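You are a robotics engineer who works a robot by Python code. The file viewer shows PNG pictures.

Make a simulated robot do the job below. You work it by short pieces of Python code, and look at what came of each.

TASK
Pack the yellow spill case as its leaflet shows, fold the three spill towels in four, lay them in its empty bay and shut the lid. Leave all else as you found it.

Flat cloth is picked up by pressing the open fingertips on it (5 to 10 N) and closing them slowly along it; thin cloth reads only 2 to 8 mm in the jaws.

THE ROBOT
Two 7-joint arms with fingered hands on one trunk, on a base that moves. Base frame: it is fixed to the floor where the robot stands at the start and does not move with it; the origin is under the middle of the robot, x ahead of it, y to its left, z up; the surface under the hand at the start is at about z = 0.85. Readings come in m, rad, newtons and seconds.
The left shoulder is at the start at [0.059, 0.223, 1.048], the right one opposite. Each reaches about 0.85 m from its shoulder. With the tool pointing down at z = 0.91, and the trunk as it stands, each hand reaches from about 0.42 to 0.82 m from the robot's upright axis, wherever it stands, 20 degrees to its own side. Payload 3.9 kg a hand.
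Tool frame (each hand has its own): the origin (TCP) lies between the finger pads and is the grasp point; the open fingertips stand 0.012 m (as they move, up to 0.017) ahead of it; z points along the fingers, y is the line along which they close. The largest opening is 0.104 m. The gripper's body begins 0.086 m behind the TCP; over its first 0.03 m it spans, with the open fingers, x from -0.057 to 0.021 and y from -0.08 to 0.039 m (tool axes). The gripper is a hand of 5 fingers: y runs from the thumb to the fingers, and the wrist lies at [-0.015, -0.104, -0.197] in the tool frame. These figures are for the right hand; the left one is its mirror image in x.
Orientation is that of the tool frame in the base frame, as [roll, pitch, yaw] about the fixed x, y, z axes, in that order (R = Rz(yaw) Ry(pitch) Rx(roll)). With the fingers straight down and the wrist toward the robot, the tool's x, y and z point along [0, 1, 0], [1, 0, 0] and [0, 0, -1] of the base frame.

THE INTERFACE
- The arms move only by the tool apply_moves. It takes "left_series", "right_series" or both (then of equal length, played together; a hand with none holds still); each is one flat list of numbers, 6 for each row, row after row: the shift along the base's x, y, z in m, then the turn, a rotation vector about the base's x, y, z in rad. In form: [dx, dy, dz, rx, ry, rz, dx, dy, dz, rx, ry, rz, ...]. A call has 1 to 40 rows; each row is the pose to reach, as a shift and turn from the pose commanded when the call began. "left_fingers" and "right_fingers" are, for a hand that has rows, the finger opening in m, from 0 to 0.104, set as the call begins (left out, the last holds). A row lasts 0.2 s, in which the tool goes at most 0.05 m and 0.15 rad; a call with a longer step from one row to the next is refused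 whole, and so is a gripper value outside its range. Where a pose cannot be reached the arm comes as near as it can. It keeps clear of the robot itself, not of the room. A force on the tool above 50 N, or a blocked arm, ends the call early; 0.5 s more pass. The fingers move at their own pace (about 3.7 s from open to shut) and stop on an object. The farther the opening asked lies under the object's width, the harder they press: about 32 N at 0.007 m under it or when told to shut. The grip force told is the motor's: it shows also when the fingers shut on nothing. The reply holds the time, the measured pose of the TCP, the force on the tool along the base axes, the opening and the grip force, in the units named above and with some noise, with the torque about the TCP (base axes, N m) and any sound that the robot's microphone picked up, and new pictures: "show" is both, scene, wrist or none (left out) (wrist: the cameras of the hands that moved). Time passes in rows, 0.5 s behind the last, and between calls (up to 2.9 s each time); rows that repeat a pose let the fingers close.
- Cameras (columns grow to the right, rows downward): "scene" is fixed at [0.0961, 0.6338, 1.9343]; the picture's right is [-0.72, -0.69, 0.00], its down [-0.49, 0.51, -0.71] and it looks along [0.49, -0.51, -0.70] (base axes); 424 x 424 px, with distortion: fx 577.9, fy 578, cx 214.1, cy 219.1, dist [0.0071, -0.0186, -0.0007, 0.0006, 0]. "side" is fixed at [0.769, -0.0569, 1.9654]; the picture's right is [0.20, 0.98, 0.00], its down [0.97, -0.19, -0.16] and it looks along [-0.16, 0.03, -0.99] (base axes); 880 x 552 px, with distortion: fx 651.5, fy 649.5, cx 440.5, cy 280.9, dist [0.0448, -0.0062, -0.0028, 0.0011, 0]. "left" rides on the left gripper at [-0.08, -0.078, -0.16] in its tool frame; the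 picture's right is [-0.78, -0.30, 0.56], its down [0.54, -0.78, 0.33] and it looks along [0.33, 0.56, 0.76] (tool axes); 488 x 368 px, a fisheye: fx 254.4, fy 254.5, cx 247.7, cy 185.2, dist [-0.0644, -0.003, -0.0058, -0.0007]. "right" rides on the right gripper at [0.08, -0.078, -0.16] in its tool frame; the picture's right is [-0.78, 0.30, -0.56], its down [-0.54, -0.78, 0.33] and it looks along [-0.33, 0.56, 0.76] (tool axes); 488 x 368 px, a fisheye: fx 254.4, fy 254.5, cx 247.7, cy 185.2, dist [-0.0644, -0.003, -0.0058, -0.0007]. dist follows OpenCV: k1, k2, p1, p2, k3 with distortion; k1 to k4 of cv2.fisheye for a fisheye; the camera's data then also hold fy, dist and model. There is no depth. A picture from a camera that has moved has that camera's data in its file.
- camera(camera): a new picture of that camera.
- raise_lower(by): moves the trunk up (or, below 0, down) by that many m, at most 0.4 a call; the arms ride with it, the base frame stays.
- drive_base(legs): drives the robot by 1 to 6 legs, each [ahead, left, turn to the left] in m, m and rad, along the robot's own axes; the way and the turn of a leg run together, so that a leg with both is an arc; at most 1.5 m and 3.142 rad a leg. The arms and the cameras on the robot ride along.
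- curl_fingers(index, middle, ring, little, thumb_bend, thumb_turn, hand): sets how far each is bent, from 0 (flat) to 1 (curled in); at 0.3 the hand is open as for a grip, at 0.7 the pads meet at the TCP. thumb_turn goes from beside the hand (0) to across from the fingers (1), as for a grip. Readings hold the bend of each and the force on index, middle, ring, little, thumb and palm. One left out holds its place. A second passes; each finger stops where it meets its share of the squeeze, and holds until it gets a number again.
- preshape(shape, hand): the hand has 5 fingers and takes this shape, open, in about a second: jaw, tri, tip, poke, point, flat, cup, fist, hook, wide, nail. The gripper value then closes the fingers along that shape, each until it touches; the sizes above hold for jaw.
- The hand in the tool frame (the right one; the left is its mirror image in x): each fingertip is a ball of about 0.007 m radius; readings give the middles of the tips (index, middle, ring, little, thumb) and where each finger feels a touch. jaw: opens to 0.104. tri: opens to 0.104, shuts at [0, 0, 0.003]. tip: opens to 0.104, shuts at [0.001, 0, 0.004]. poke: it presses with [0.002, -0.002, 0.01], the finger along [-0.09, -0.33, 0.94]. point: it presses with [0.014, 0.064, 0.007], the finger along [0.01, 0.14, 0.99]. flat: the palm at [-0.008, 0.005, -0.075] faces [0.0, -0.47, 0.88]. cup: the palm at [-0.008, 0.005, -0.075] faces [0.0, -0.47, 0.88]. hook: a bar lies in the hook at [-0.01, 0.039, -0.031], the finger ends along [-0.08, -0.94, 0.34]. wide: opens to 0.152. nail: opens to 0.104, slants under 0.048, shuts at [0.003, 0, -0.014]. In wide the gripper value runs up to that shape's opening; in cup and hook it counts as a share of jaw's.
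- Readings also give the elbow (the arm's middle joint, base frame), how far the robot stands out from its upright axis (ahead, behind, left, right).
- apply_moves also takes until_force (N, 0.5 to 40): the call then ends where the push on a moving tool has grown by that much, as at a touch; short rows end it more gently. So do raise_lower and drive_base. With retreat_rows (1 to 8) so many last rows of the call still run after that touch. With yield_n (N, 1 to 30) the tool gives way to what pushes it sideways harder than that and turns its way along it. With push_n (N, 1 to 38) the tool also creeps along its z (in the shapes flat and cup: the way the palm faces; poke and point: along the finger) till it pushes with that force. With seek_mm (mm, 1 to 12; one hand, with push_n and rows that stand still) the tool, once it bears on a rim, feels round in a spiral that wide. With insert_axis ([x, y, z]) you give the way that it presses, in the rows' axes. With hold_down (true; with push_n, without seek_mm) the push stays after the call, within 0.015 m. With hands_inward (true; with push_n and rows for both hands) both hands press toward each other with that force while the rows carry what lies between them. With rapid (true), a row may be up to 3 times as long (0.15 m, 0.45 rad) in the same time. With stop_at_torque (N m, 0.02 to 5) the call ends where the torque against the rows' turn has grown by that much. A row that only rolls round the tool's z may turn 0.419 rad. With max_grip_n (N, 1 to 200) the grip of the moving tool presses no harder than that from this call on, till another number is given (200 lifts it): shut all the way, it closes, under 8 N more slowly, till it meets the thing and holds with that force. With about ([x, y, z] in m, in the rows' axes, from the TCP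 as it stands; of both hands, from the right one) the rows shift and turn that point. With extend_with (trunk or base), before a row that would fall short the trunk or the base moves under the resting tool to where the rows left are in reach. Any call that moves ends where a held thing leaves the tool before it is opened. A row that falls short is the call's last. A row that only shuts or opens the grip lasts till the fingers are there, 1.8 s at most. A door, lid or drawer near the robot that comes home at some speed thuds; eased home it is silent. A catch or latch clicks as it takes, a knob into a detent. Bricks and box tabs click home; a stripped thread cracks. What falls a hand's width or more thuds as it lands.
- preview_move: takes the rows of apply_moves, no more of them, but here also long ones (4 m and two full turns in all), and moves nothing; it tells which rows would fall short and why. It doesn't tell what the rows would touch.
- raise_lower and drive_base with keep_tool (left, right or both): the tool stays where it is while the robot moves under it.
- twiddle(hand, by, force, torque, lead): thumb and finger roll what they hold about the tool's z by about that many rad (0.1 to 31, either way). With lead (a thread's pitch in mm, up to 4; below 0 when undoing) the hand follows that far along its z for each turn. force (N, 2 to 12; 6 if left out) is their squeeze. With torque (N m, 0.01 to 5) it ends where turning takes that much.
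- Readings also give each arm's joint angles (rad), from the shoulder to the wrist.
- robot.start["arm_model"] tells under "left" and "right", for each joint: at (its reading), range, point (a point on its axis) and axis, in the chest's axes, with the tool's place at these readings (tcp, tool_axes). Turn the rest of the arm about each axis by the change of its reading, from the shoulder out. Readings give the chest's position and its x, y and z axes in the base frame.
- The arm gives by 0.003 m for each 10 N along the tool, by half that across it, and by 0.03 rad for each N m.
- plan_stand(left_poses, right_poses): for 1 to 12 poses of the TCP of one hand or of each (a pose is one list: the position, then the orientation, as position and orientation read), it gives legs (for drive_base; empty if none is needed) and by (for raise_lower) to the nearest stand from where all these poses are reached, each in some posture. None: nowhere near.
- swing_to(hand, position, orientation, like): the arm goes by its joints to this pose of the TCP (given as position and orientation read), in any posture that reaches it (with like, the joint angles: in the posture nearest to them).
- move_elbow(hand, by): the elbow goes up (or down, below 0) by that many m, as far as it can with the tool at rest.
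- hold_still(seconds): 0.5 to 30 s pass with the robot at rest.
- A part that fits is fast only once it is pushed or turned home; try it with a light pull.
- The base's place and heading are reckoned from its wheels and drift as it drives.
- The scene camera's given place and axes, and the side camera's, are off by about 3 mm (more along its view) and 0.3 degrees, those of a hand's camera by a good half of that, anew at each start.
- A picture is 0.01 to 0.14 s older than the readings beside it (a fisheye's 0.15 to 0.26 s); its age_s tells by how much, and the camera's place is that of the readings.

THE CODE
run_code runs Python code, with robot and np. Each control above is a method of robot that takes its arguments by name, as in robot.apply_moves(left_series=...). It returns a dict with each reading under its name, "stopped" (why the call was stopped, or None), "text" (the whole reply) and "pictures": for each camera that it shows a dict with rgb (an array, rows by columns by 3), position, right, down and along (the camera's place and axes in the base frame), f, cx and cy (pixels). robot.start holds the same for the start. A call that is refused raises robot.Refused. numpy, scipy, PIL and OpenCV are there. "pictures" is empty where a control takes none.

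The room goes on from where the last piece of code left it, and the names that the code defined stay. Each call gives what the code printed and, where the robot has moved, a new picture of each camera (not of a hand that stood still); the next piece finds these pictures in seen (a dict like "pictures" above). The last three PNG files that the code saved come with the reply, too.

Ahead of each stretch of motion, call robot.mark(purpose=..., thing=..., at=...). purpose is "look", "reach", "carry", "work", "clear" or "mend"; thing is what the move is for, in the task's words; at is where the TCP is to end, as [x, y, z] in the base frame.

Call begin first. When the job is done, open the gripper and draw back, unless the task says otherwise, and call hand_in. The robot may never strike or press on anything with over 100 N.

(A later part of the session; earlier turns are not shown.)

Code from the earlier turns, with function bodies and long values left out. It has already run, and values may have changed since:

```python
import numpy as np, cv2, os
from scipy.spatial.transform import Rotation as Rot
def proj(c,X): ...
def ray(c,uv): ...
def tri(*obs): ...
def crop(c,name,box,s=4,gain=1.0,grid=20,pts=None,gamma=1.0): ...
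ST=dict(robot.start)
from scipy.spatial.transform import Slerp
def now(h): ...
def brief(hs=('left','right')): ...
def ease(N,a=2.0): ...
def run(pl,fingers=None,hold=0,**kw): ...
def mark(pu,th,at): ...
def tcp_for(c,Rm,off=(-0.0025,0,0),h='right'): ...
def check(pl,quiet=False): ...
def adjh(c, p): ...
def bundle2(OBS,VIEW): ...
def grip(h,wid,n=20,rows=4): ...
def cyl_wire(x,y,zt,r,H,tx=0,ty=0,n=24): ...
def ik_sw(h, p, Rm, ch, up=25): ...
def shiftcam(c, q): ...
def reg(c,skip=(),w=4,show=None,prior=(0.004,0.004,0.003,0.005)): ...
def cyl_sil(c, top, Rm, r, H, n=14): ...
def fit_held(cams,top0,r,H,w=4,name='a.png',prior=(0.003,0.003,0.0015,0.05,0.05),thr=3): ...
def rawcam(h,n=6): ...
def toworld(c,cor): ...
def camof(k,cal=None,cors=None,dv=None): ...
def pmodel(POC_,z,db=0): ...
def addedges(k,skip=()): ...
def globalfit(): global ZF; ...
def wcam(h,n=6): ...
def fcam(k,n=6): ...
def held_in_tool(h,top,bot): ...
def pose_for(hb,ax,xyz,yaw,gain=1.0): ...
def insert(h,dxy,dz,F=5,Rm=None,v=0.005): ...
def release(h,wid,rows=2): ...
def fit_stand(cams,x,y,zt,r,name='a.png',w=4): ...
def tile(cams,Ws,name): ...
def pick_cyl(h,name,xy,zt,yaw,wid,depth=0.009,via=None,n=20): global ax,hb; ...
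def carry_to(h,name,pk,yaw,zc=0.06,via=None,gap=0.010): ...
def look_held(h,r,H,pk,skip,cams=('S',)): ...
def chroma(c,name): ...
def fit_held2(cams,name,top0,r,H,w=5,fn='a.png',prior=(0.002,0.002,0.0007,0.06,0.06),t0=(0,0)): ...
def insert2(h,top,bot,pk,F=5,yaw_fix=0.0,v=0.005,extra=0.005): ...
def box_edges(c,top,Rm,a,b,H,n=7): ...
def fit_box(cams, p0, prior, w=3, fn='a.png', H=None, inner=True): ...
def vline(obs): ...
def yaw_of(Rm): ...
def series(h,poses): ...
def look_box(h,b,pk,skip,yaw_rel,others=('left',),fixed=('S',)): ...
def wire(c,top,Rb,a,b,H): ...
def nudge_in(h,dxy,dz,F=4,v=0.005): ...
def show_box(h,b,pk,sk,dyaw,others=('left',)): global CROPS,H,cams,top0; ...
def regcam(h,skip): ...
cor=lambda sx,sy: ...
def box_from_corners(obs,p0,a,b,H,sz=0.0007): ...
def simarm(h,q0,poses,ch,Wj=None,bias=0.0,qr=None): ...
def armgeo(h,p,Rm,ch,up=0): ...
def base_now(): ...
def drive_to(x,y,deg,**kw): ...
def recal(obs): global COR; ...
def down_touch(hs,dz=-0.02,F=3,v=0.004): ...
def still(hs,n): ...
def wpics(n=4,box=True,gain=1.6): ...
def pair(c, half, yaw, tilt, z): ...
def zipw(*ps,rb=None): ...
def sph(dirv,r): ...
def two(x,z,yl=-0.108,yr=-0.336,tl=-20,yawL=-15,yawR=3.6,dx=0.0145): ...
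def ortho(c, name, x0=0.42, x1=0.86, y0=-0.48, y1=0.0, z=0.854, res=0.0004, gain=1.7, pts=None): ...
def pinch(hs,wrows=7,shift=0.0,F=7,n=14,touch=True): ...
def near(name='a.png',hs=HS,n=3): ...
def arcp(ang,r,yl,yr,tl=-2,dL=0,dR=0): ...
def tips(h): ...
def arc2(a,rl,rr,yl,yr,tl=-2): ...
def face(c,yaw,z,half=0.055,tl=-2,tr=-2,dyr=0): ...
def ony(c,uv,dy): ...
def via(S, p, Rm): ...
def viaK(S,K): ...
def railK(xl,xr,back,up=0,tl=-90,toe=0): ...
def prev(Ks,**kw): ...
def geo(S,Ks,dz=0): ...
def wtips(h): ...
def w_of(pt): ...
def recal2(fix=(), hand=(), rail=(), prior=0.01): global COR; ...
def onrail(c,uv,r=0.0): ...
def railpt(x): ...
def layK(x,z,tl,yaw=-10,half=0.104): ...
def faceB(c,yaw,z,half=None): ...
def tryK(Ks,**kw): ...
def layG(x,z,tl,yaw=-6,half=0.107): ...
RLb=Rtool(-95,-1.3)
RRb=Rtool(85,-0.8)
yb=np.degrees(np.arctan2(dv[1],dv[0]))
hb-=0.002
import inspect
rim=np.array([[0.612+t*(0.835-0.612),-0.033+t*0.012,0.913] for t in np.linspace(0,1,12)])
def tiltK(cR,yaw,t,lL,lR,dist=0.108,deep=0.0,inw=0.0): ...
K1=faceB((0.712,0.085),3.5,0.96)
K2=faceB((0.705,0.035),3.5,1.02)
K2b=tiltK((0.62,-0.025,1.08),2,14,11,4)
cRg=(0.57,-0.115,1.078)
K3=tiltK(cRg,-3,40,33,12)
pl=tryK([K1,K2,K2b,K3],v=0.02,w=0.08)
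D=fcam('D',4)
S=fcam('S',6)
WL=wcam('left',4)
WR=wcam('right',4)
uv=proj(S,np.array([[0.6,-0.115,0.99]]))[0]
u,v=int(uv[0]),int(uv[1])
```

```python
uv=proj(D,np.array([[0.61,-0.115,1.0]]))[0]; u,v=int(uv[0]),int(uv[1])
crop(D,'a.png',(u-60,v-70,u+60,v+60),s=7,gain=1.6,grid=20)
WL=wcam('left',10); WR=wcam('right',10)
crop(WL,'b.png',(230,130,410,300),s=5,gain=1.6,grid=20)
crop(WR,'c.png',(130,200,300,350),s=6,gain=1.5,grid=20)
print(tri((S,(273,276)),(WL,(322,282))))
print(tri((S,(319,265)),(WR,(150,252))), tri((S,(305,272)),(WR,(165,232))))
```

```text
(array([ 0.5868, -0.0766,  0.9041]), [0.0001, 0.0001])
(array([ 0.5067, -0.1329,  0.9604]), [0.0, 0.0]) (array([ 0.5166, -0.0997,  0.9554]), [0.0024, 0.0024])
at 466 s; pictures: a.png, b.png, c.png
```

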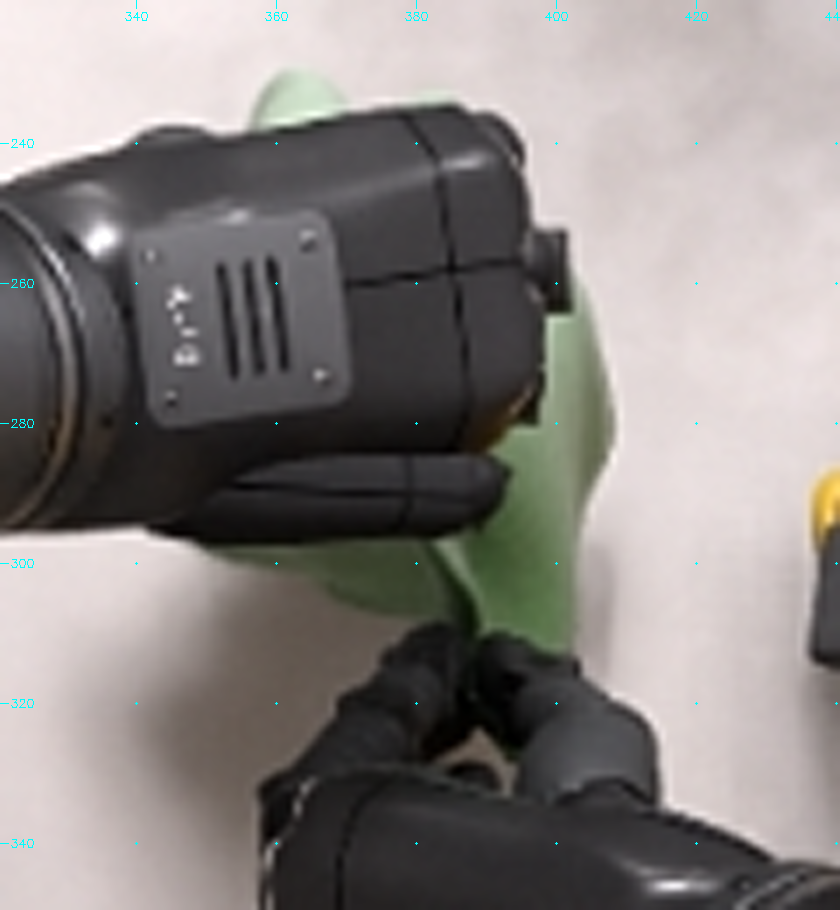

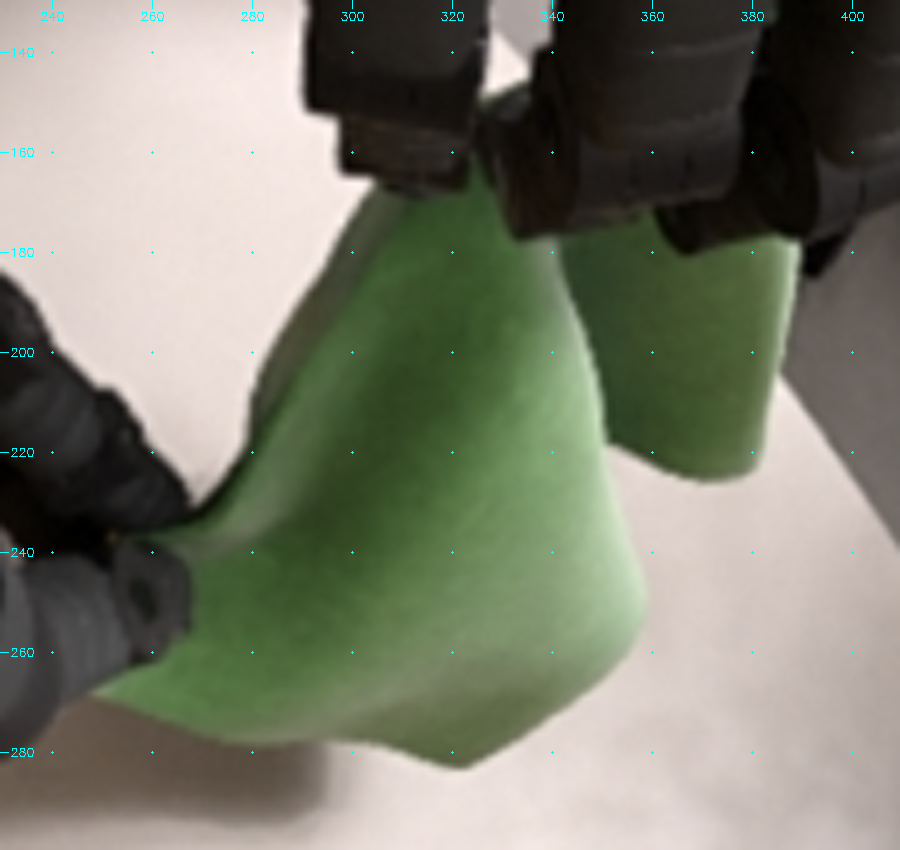

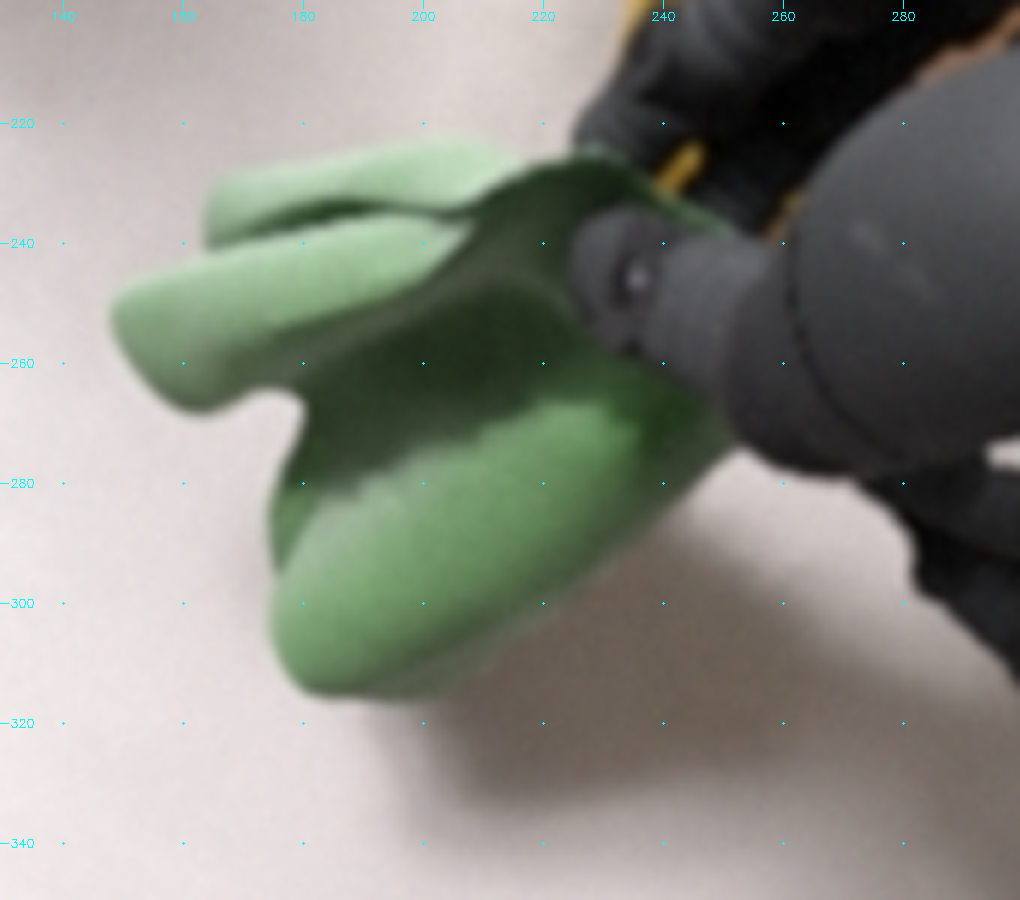

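```python
pR=now('right')[0]
pts=[]
for a in (40,45,50,55,60,70):
    for y in (-0.09,-0.115,-0.14):
        ang=np.radians(47-a); dy=y-pR[1]; r=np.sqrt(0.182**2-dy**2)
        pts.append([pR[0]+r*np.sin(ang),y,pR[2]-r*np.cos(ang)])
pts=np.array(pts); print(proj(S,pts).round(0).reshape(6,-1))
S=fcam('S',10)
crop(S,'a.png',(240,195,335,295),s=9,gain=1.7,grid=20,pts=proj(S,pts))
crop(WR,'c.png',(130,200,300,350),s=6,gain=1.5,grid=20,pts=proj(WR,pts))
crop(WL,'b.png',(230,130,410,300),s=5,gain=1.6,grid=20,pts=proj(WL,pts))
```

```text
[[275. 273. 281. 267. 288. 261.]
 [280. 277. 287. 271. 293. 265.]
 [285. 281. 292. 275. 299. 269.]
 [291. 284. 297. 278. 304. 272.]
 [296. 287. 303. 281. 309. 274.]
 [307. 291. 314. 286. 320. 279.]]
at 466 s; pictures: a.png, c.png, b.png
```

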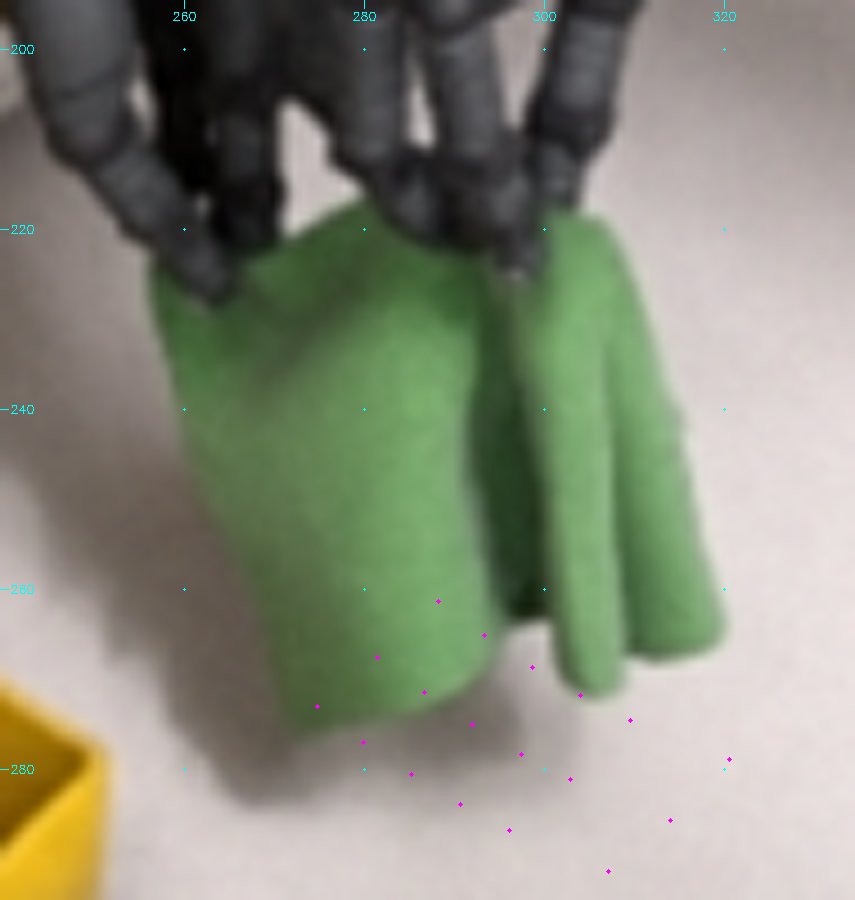

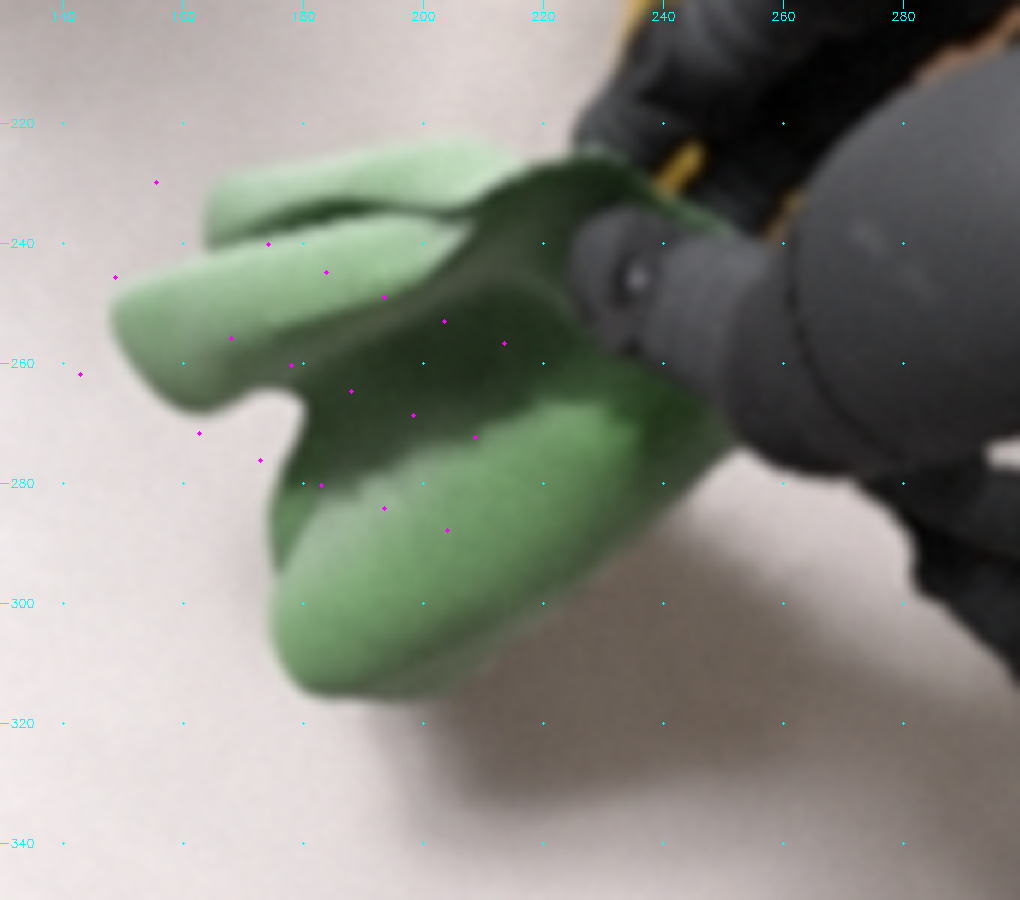

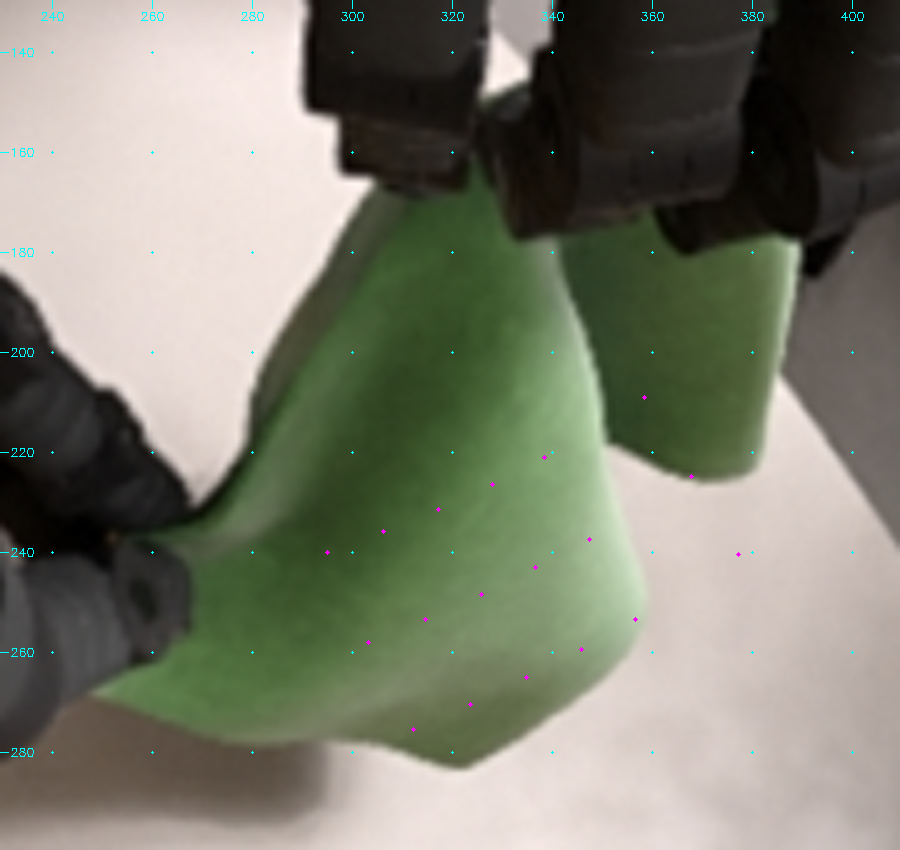

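```python
K4=tiltK(cRg,-3,40,36,12,deep=0.024)
pL,RL=now('left'); tgt=K4['left'][0]+[0,0.002,0]
sl=Slerp([0,1],Rot.from_matrix([RL,K4['left'][1]]))
ss=[0,0.02,0.08,0.18,0.32,0.5,0.68,0.85,0.96,1,1]
pl={'left':[(pL+(tgt-pL)*s,sl(s).as_matrix()) for s in ss]}
check(pl)
mark('mend','green spill towel',tgt)
run(pl,{'left':0.058}); brief()
D=fcam('D',4); S=fcam('S',8); WL=wcam('left',6)
tp=wtips('left'); print(tp)
crop(S,'a.png',(225,180,335,295),s=8,gain=1.7,grid=20,pts=proj(S,np.vstack([tp,now('left')[0]])))
crop(WL,'b.png',(170,120,410,330),s=4,gain=1.6,grid=20,pts=proj(WL,np.vstack([tp,now('left')[0]])))
uv=proj(D,np.array([[0.61,-0.115,1.0]]))[0]; u,v=int(uv[0]),int(uv[1])
crop(D,'c.png',(u-60,v-70,u+60,v+60),s=7,gain=1.6,grid=20,pts=proj(D,np.vstack([tp,now('left')[0]])))
```

```text
preview 11 rows: ['every row is in reach']
t 469.5 stopped: None
  left [ 0.6371 -0.1162  0.9906] yaw -92.9 z [-0.589  0.012 -0.808] F [-0.1, -0.2, 0.1] w 0.0568 g 0.1 ff [0.0, 0.1, 0.0, 0.0, 0.0, 0.0] 
    q [ 1.75  0.33 -1.25  0.99  2.22 -1.48 -0.27] elb [0.608, 0.23, 1.063]
  right [ 0.5703 -0.115   1.0779] yaw 86.2 z [-0.206  0.026 -0.978] F [-0.2, -0.2, -0.6] w 0.0 g 13.9 ff [0.1, 0.1, 0.0, 0.0, 0.0, 0.0] 
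    q [ 2.06  0.28 -1.42  1.05  2.41 -1.72 -0.85] elb [0.343, -0.316, 1.158]
  * left joints allow a turn about the tool's z of: [0.698, -1.396]
[[ 0.6279 -0.1516  0.9913]
 [ 0.6422 -0.1528  0.9816]
 [ 0.6586 -0.154   0.9749]
 [ 0.6758 -0.158   0.9762]
 [ 0.6374 -0.0792  0.987 ]]
at 470 s; pictures: scene, left, side, a.png, b.png, c.png
```

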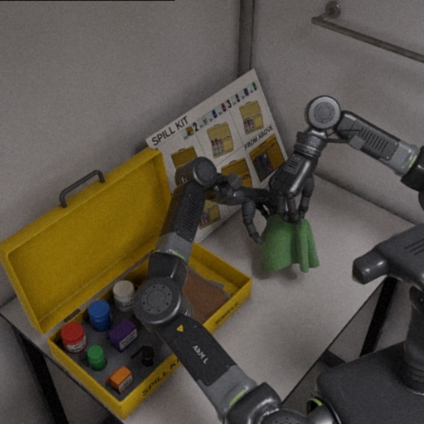

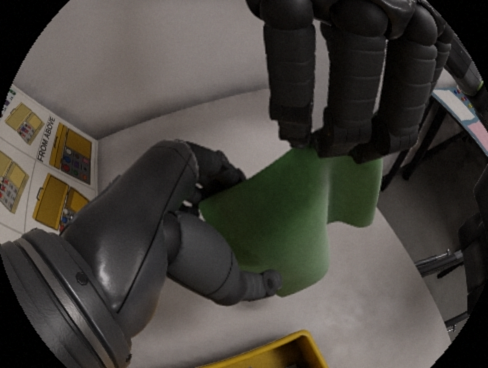

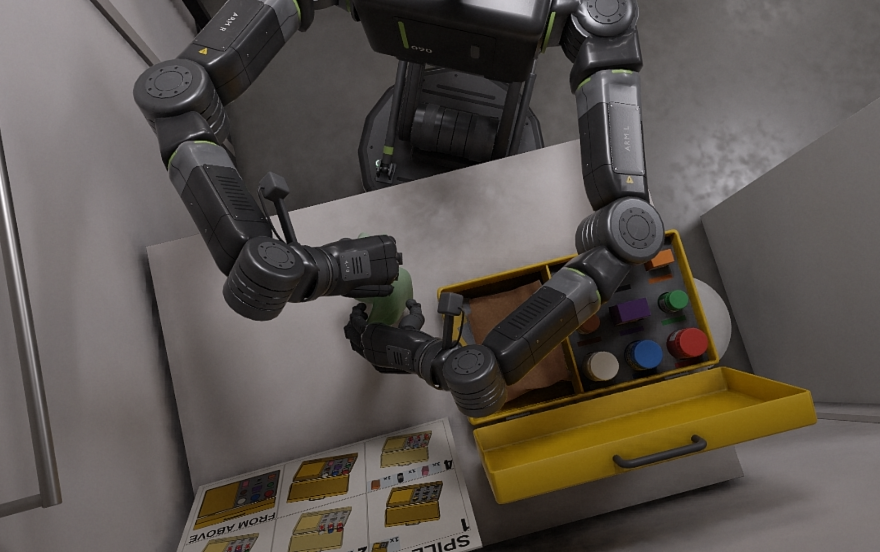

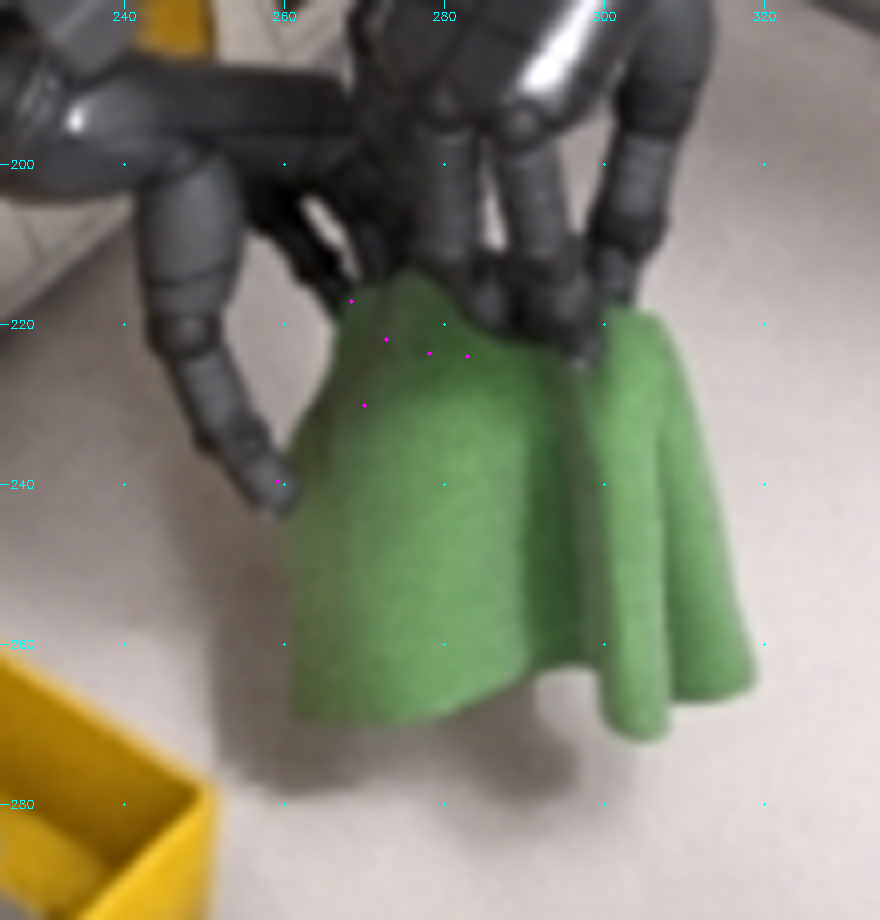

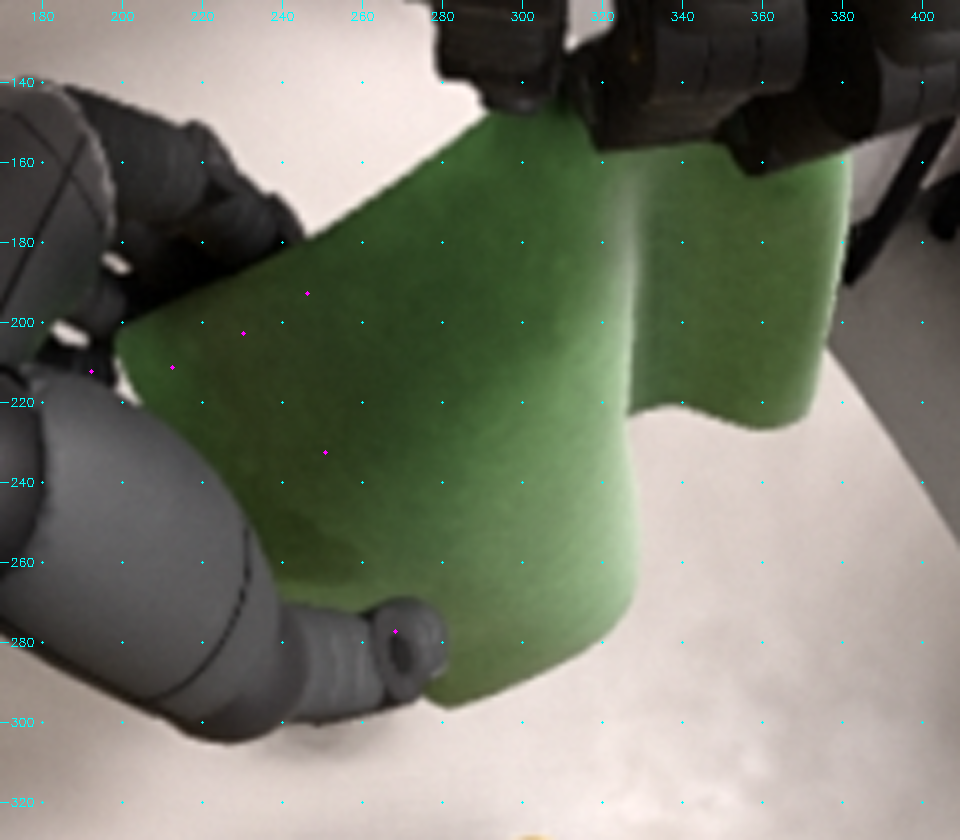

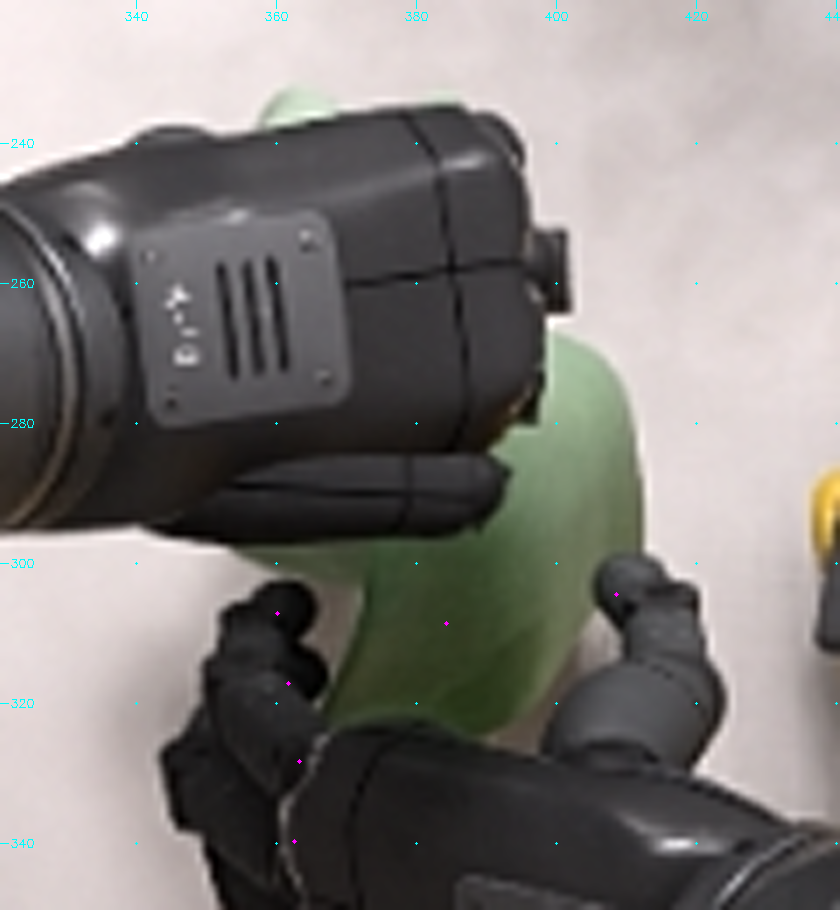

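```python
pR=now('right')[0]; pL,RL=now('left')
# plane of the crease seen from above
r1=ray(D,(373,303)); r2=ray(D,(366,320))
print(r1,r2)
o=np.array(D['position']); 
def dirof(c,uv):
    r=ray(c,uv); 
    return np.array(r[1] if isinstance(r,tuple) else r).ravel()
n=np.cross(dirof(D,(373,303)),dirof(D,(366,320))); n/=np.linalg.norm(n)
ow=np.array(WL['position'])
for uv in [(285,152),(265,168),(246,180),(220,192),(199,203)]:
    d=dirof(WL,uv); t=((o-ow)@n)/(d@n); P=ow+t*d
    print(uv,P,'from R',np.linalg.norm(P-pR).round(3),'tool',(RL.T@(P-pL)).round(4))
print(tri((S,(261,269)),(WL,(282,296))))
```

```text
[-0.1459 -0.0748 -0.9865] [-0.1225 -0.0901 -0.9884]
(285, 152) [ 0.6204 -0.1141  1.0727] from R 0.05 tool [-0.0619  0.0005 -0.0564]
(265, 168) [ 0.6273 -0.1215  1.0549] from R 0.062 tool [-0.0455  0.0072 -0.0463]
(246, 180) [ 0.6358 -0.1298  1.0378] from R 0.078 tool [-0.0281  0.0147 -0.0375]
(220, 192) [ 0.651  -0.1435  1.014 ] from R 0.107 tool [-0.0011  0.027  -0.0275]
(199, 203) [ 0.6678 -0.159   0.9856] from R 0.141 tool [ 0.03    0.041  -0.0146]
(array([ 0.6186, -0.073 ,  0.9064]), [0.0014, 0.0014])
at 470 s; pictures: none, as the robot has not moved
```

```python
pL,RL=now('left'); tgt=pL-RL[:,2]*0.007+np.array([0,-0.003,0])
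ss=[0.1,0.3,0.55,0.8,0.95,1,1,1,1,1,1]
pl={'left':[(pL+(tgt-pL)*s,RL) for s in ss]}
mark('mend','green spill towel',tgt)
run(pl,{'left':0.0},max_grip_n=14); brief()
D=fcam('D',4); S=fcam('S',8); WL=wcam('left',6)
tp=wtips('left'); print(tp)
crop(S,'a.png',(225,180,335,295),s=8,gain=1.7,grid=20)
crop(WL,'b.png',(170,120,410,330),s=4,gain=1.6,grid=20)
uv=proj(D,np.array([[0.61,-0.115,1.0]]))[0]; u,v=int(uv[0]),int(uv[1])
crop(D,'c.png',(u-60,v-70,u+60,v+60),s=7,gain=1.6,grid=20)
```

```text
t 475.1 stopped: None
  left [ 0.6415 -0.119   0.9958] yaw -92.8 z [-0.589  0.01  -0.808] F [-0.2, -0.2, -0.1] w 0.0 g 13.3 ff [0.1, 0.0, 0.1, 0.0, 0.1, 0.0] 
    q [ 1.76  0.31 -1.25  0.95  2.22 -1.5  -0.28] elb [0.606, 0.223, 1.066]
  right [ 0.5704 -0.1151  1.078 ] yaw 86.2 z [-0.206  0.026 -0.978] F [-0.2, -0.3, -0.6] w 0.0 g 14.0 ff [0.0, 0.0, 0.1, 0.0, 0.1, 0.0] 
    q [ 2.06  0.28 -1.42  1.05  2.41 -1.72 -0.85] elb [0.343, -0.316, 1.158]
  * left joints allow a turn about the tool's z of: [0.524, -1.571]
[[ 0.6323 -0.1245  0.9956]
 [ 0.6467 -0.1238  0.985 ]
 [ 0.6646 -0.1201  0.9788]
 [ 0.6826 -0.1235  0.9813]
 [ 0.6387 -0.111   0.9903]]
at 475 s; pictures: scene, left, side, a.png, b.png, c.png
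```

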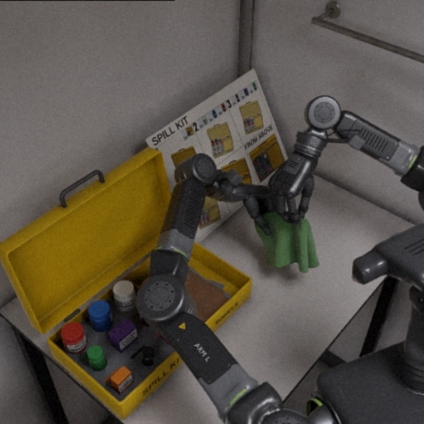

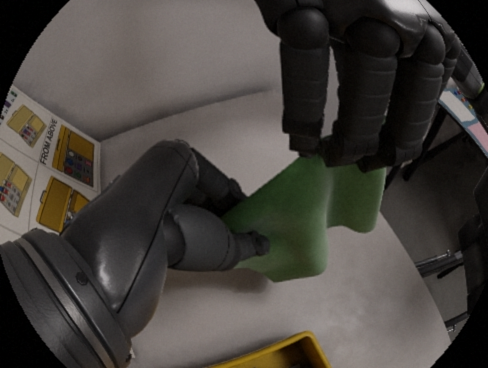

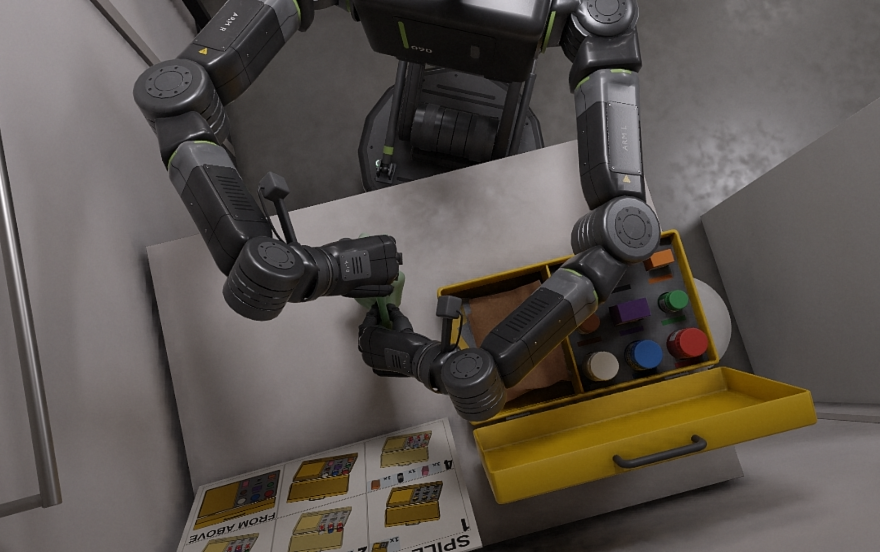

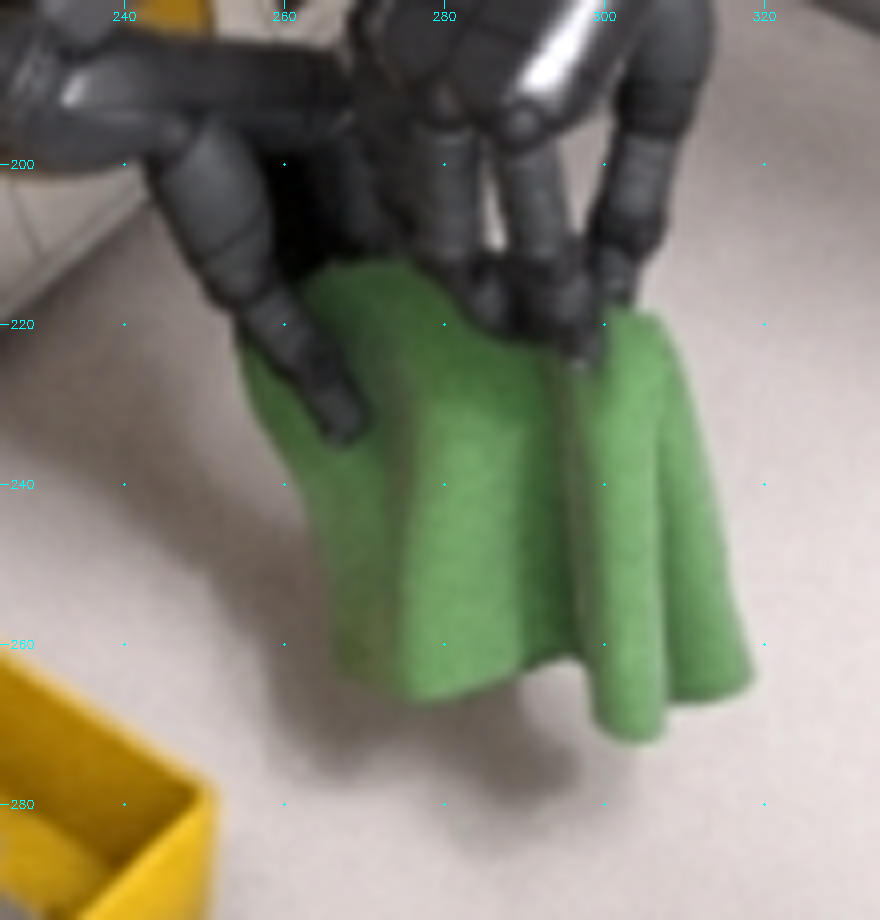

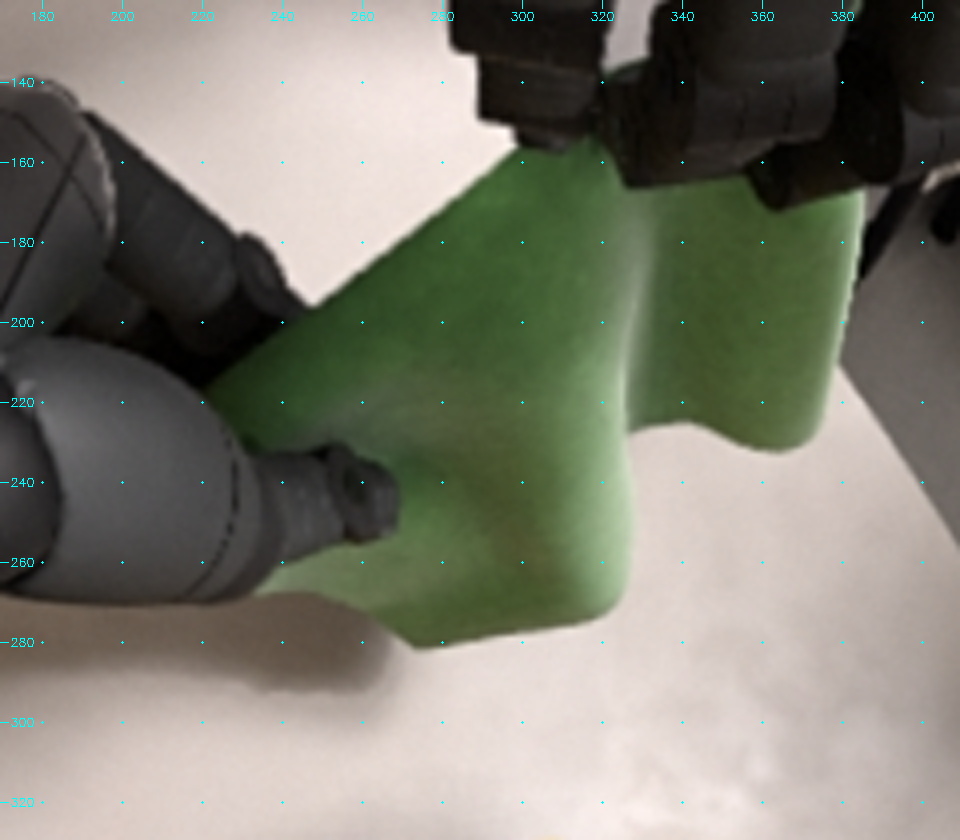

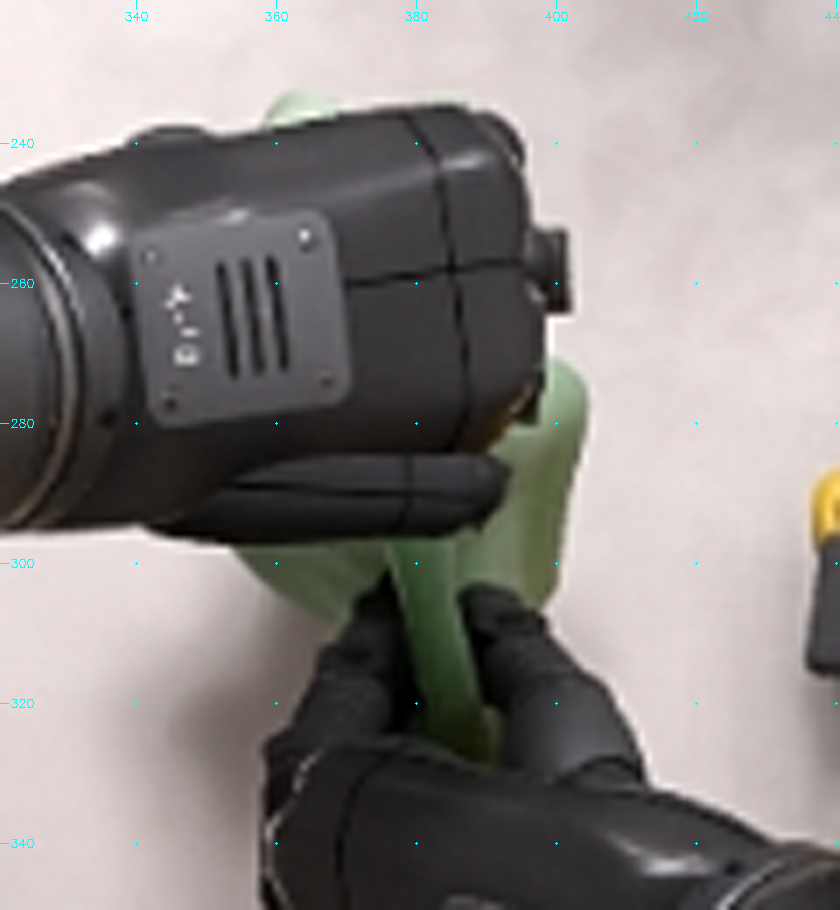

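```python
def layK(cR,dy,dz,yaw=3.5,along=0.106,lean=0):
    d=np.array([np.cos(np.radians(yaw)),np.sin(np.radians(yaw)),0]); Rz=Rot.from_euler('z',yaw-yb,degrees=True).as_matrix(); cR=np.array(cR,float)
    return {'left':(cR+along*d+[0,dy,dz],Rz@RLb@Rot.from_euler('x',-lean,degrees=True).as_matrix()),'right':(cR,Rz@RRb)}
Km=tiltK((0.605,-0.122,1.055),0,20,18,6,dist=0.106,deep=0.016)
A0=layK((0.648,-0.118,1.018),0,-0.016)
A=[layK((0.662,-0.055,0.995),-0.005,-0.015,lean=3),layK((0.662,0.007,0.978),-0.009,-0.013,lean=6),layK((0.661,0.062,0.956),-0.010,-0.012,lean=8),layK((0.660,0.097,0.937),-0.011,-0.010,lean=9),layK((0.659,0.116,0.923),-0.011,-0.008,lean=10)]
tryK([Km,A0]+A,v=0.018)
pl=tryK([Km,A0],v=0.02,w=0.08)
print([round(float(np.linalg.norm(a[0]-b[0])),4) for a,b in zip(pl['left'],pl['right'])])
mark('carry','green spill towel',A[-1]['right'][0])
run(pl); brief()
D=fcam('D',4); S=fcam('S',8); WL=wcam('left',6); WR=wcam('right',6)
uv=proj(S,np.array([[0.7,-0.115,0.95]]))[0]; u,v=int(uv[0]),int(uv[1])
crop(S,'a.png',(u-60,v-55,u+60,v+55),s=8,gain=1.7,grid=20)
crop(WL,'b.png',(0,0,488,368),s=2,gain=1.4,grid=40)
crop(WR,'c.png',(0,0,488,368),s=2,gain=1.4,grid=40)
```

```text
22 ['every row is in reach']
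11 ['every row is in reach']
[0.1079, 0.1056, 0.1031, 0.1013, 0.1004, 0.1003, 0.101, 0.1025, 0.1046, 0.1065, 0.1072]
t 477.8 stopped: None
  left [ 0.7539 -0.1117  1.0018] yaw -87.2 z [ 0.006 -0.024 -1.   ] F [-0.4, -0.3, -0.2] w 0.0 g 13.7 ff [0.1, 0.0, 0.1, 0.0, 0.1, 0.0] 
    q [ 1.9   0.36 -1.37  1.    1.84 -1.26 -0.45] elb [0.605, 0.242, 1.109]
  right [ 0.6485 -0.1176  1.0183] yaw 93.2 z [ 0.001  0.013 -1.   ] F [-0.1, -0.5, -0.4] w 0.0 g 14.2 ff [0.0, 0.0, 0.0, 0.0, 0.0, 0.0] 
    q [ 1.96  0.14 -1.4   0.82  2.24 -1.67 -1.22] elb [0.376, -0.282, 1.129]
  * left joints allow a turn about the tool's z of: [0.524, -1.571]
  * right joints allow a turn about the tool's z of: [3.316, -0.349]
at 478 s; pictures: scene, right, left, side, a.png, b.png, c.png
```

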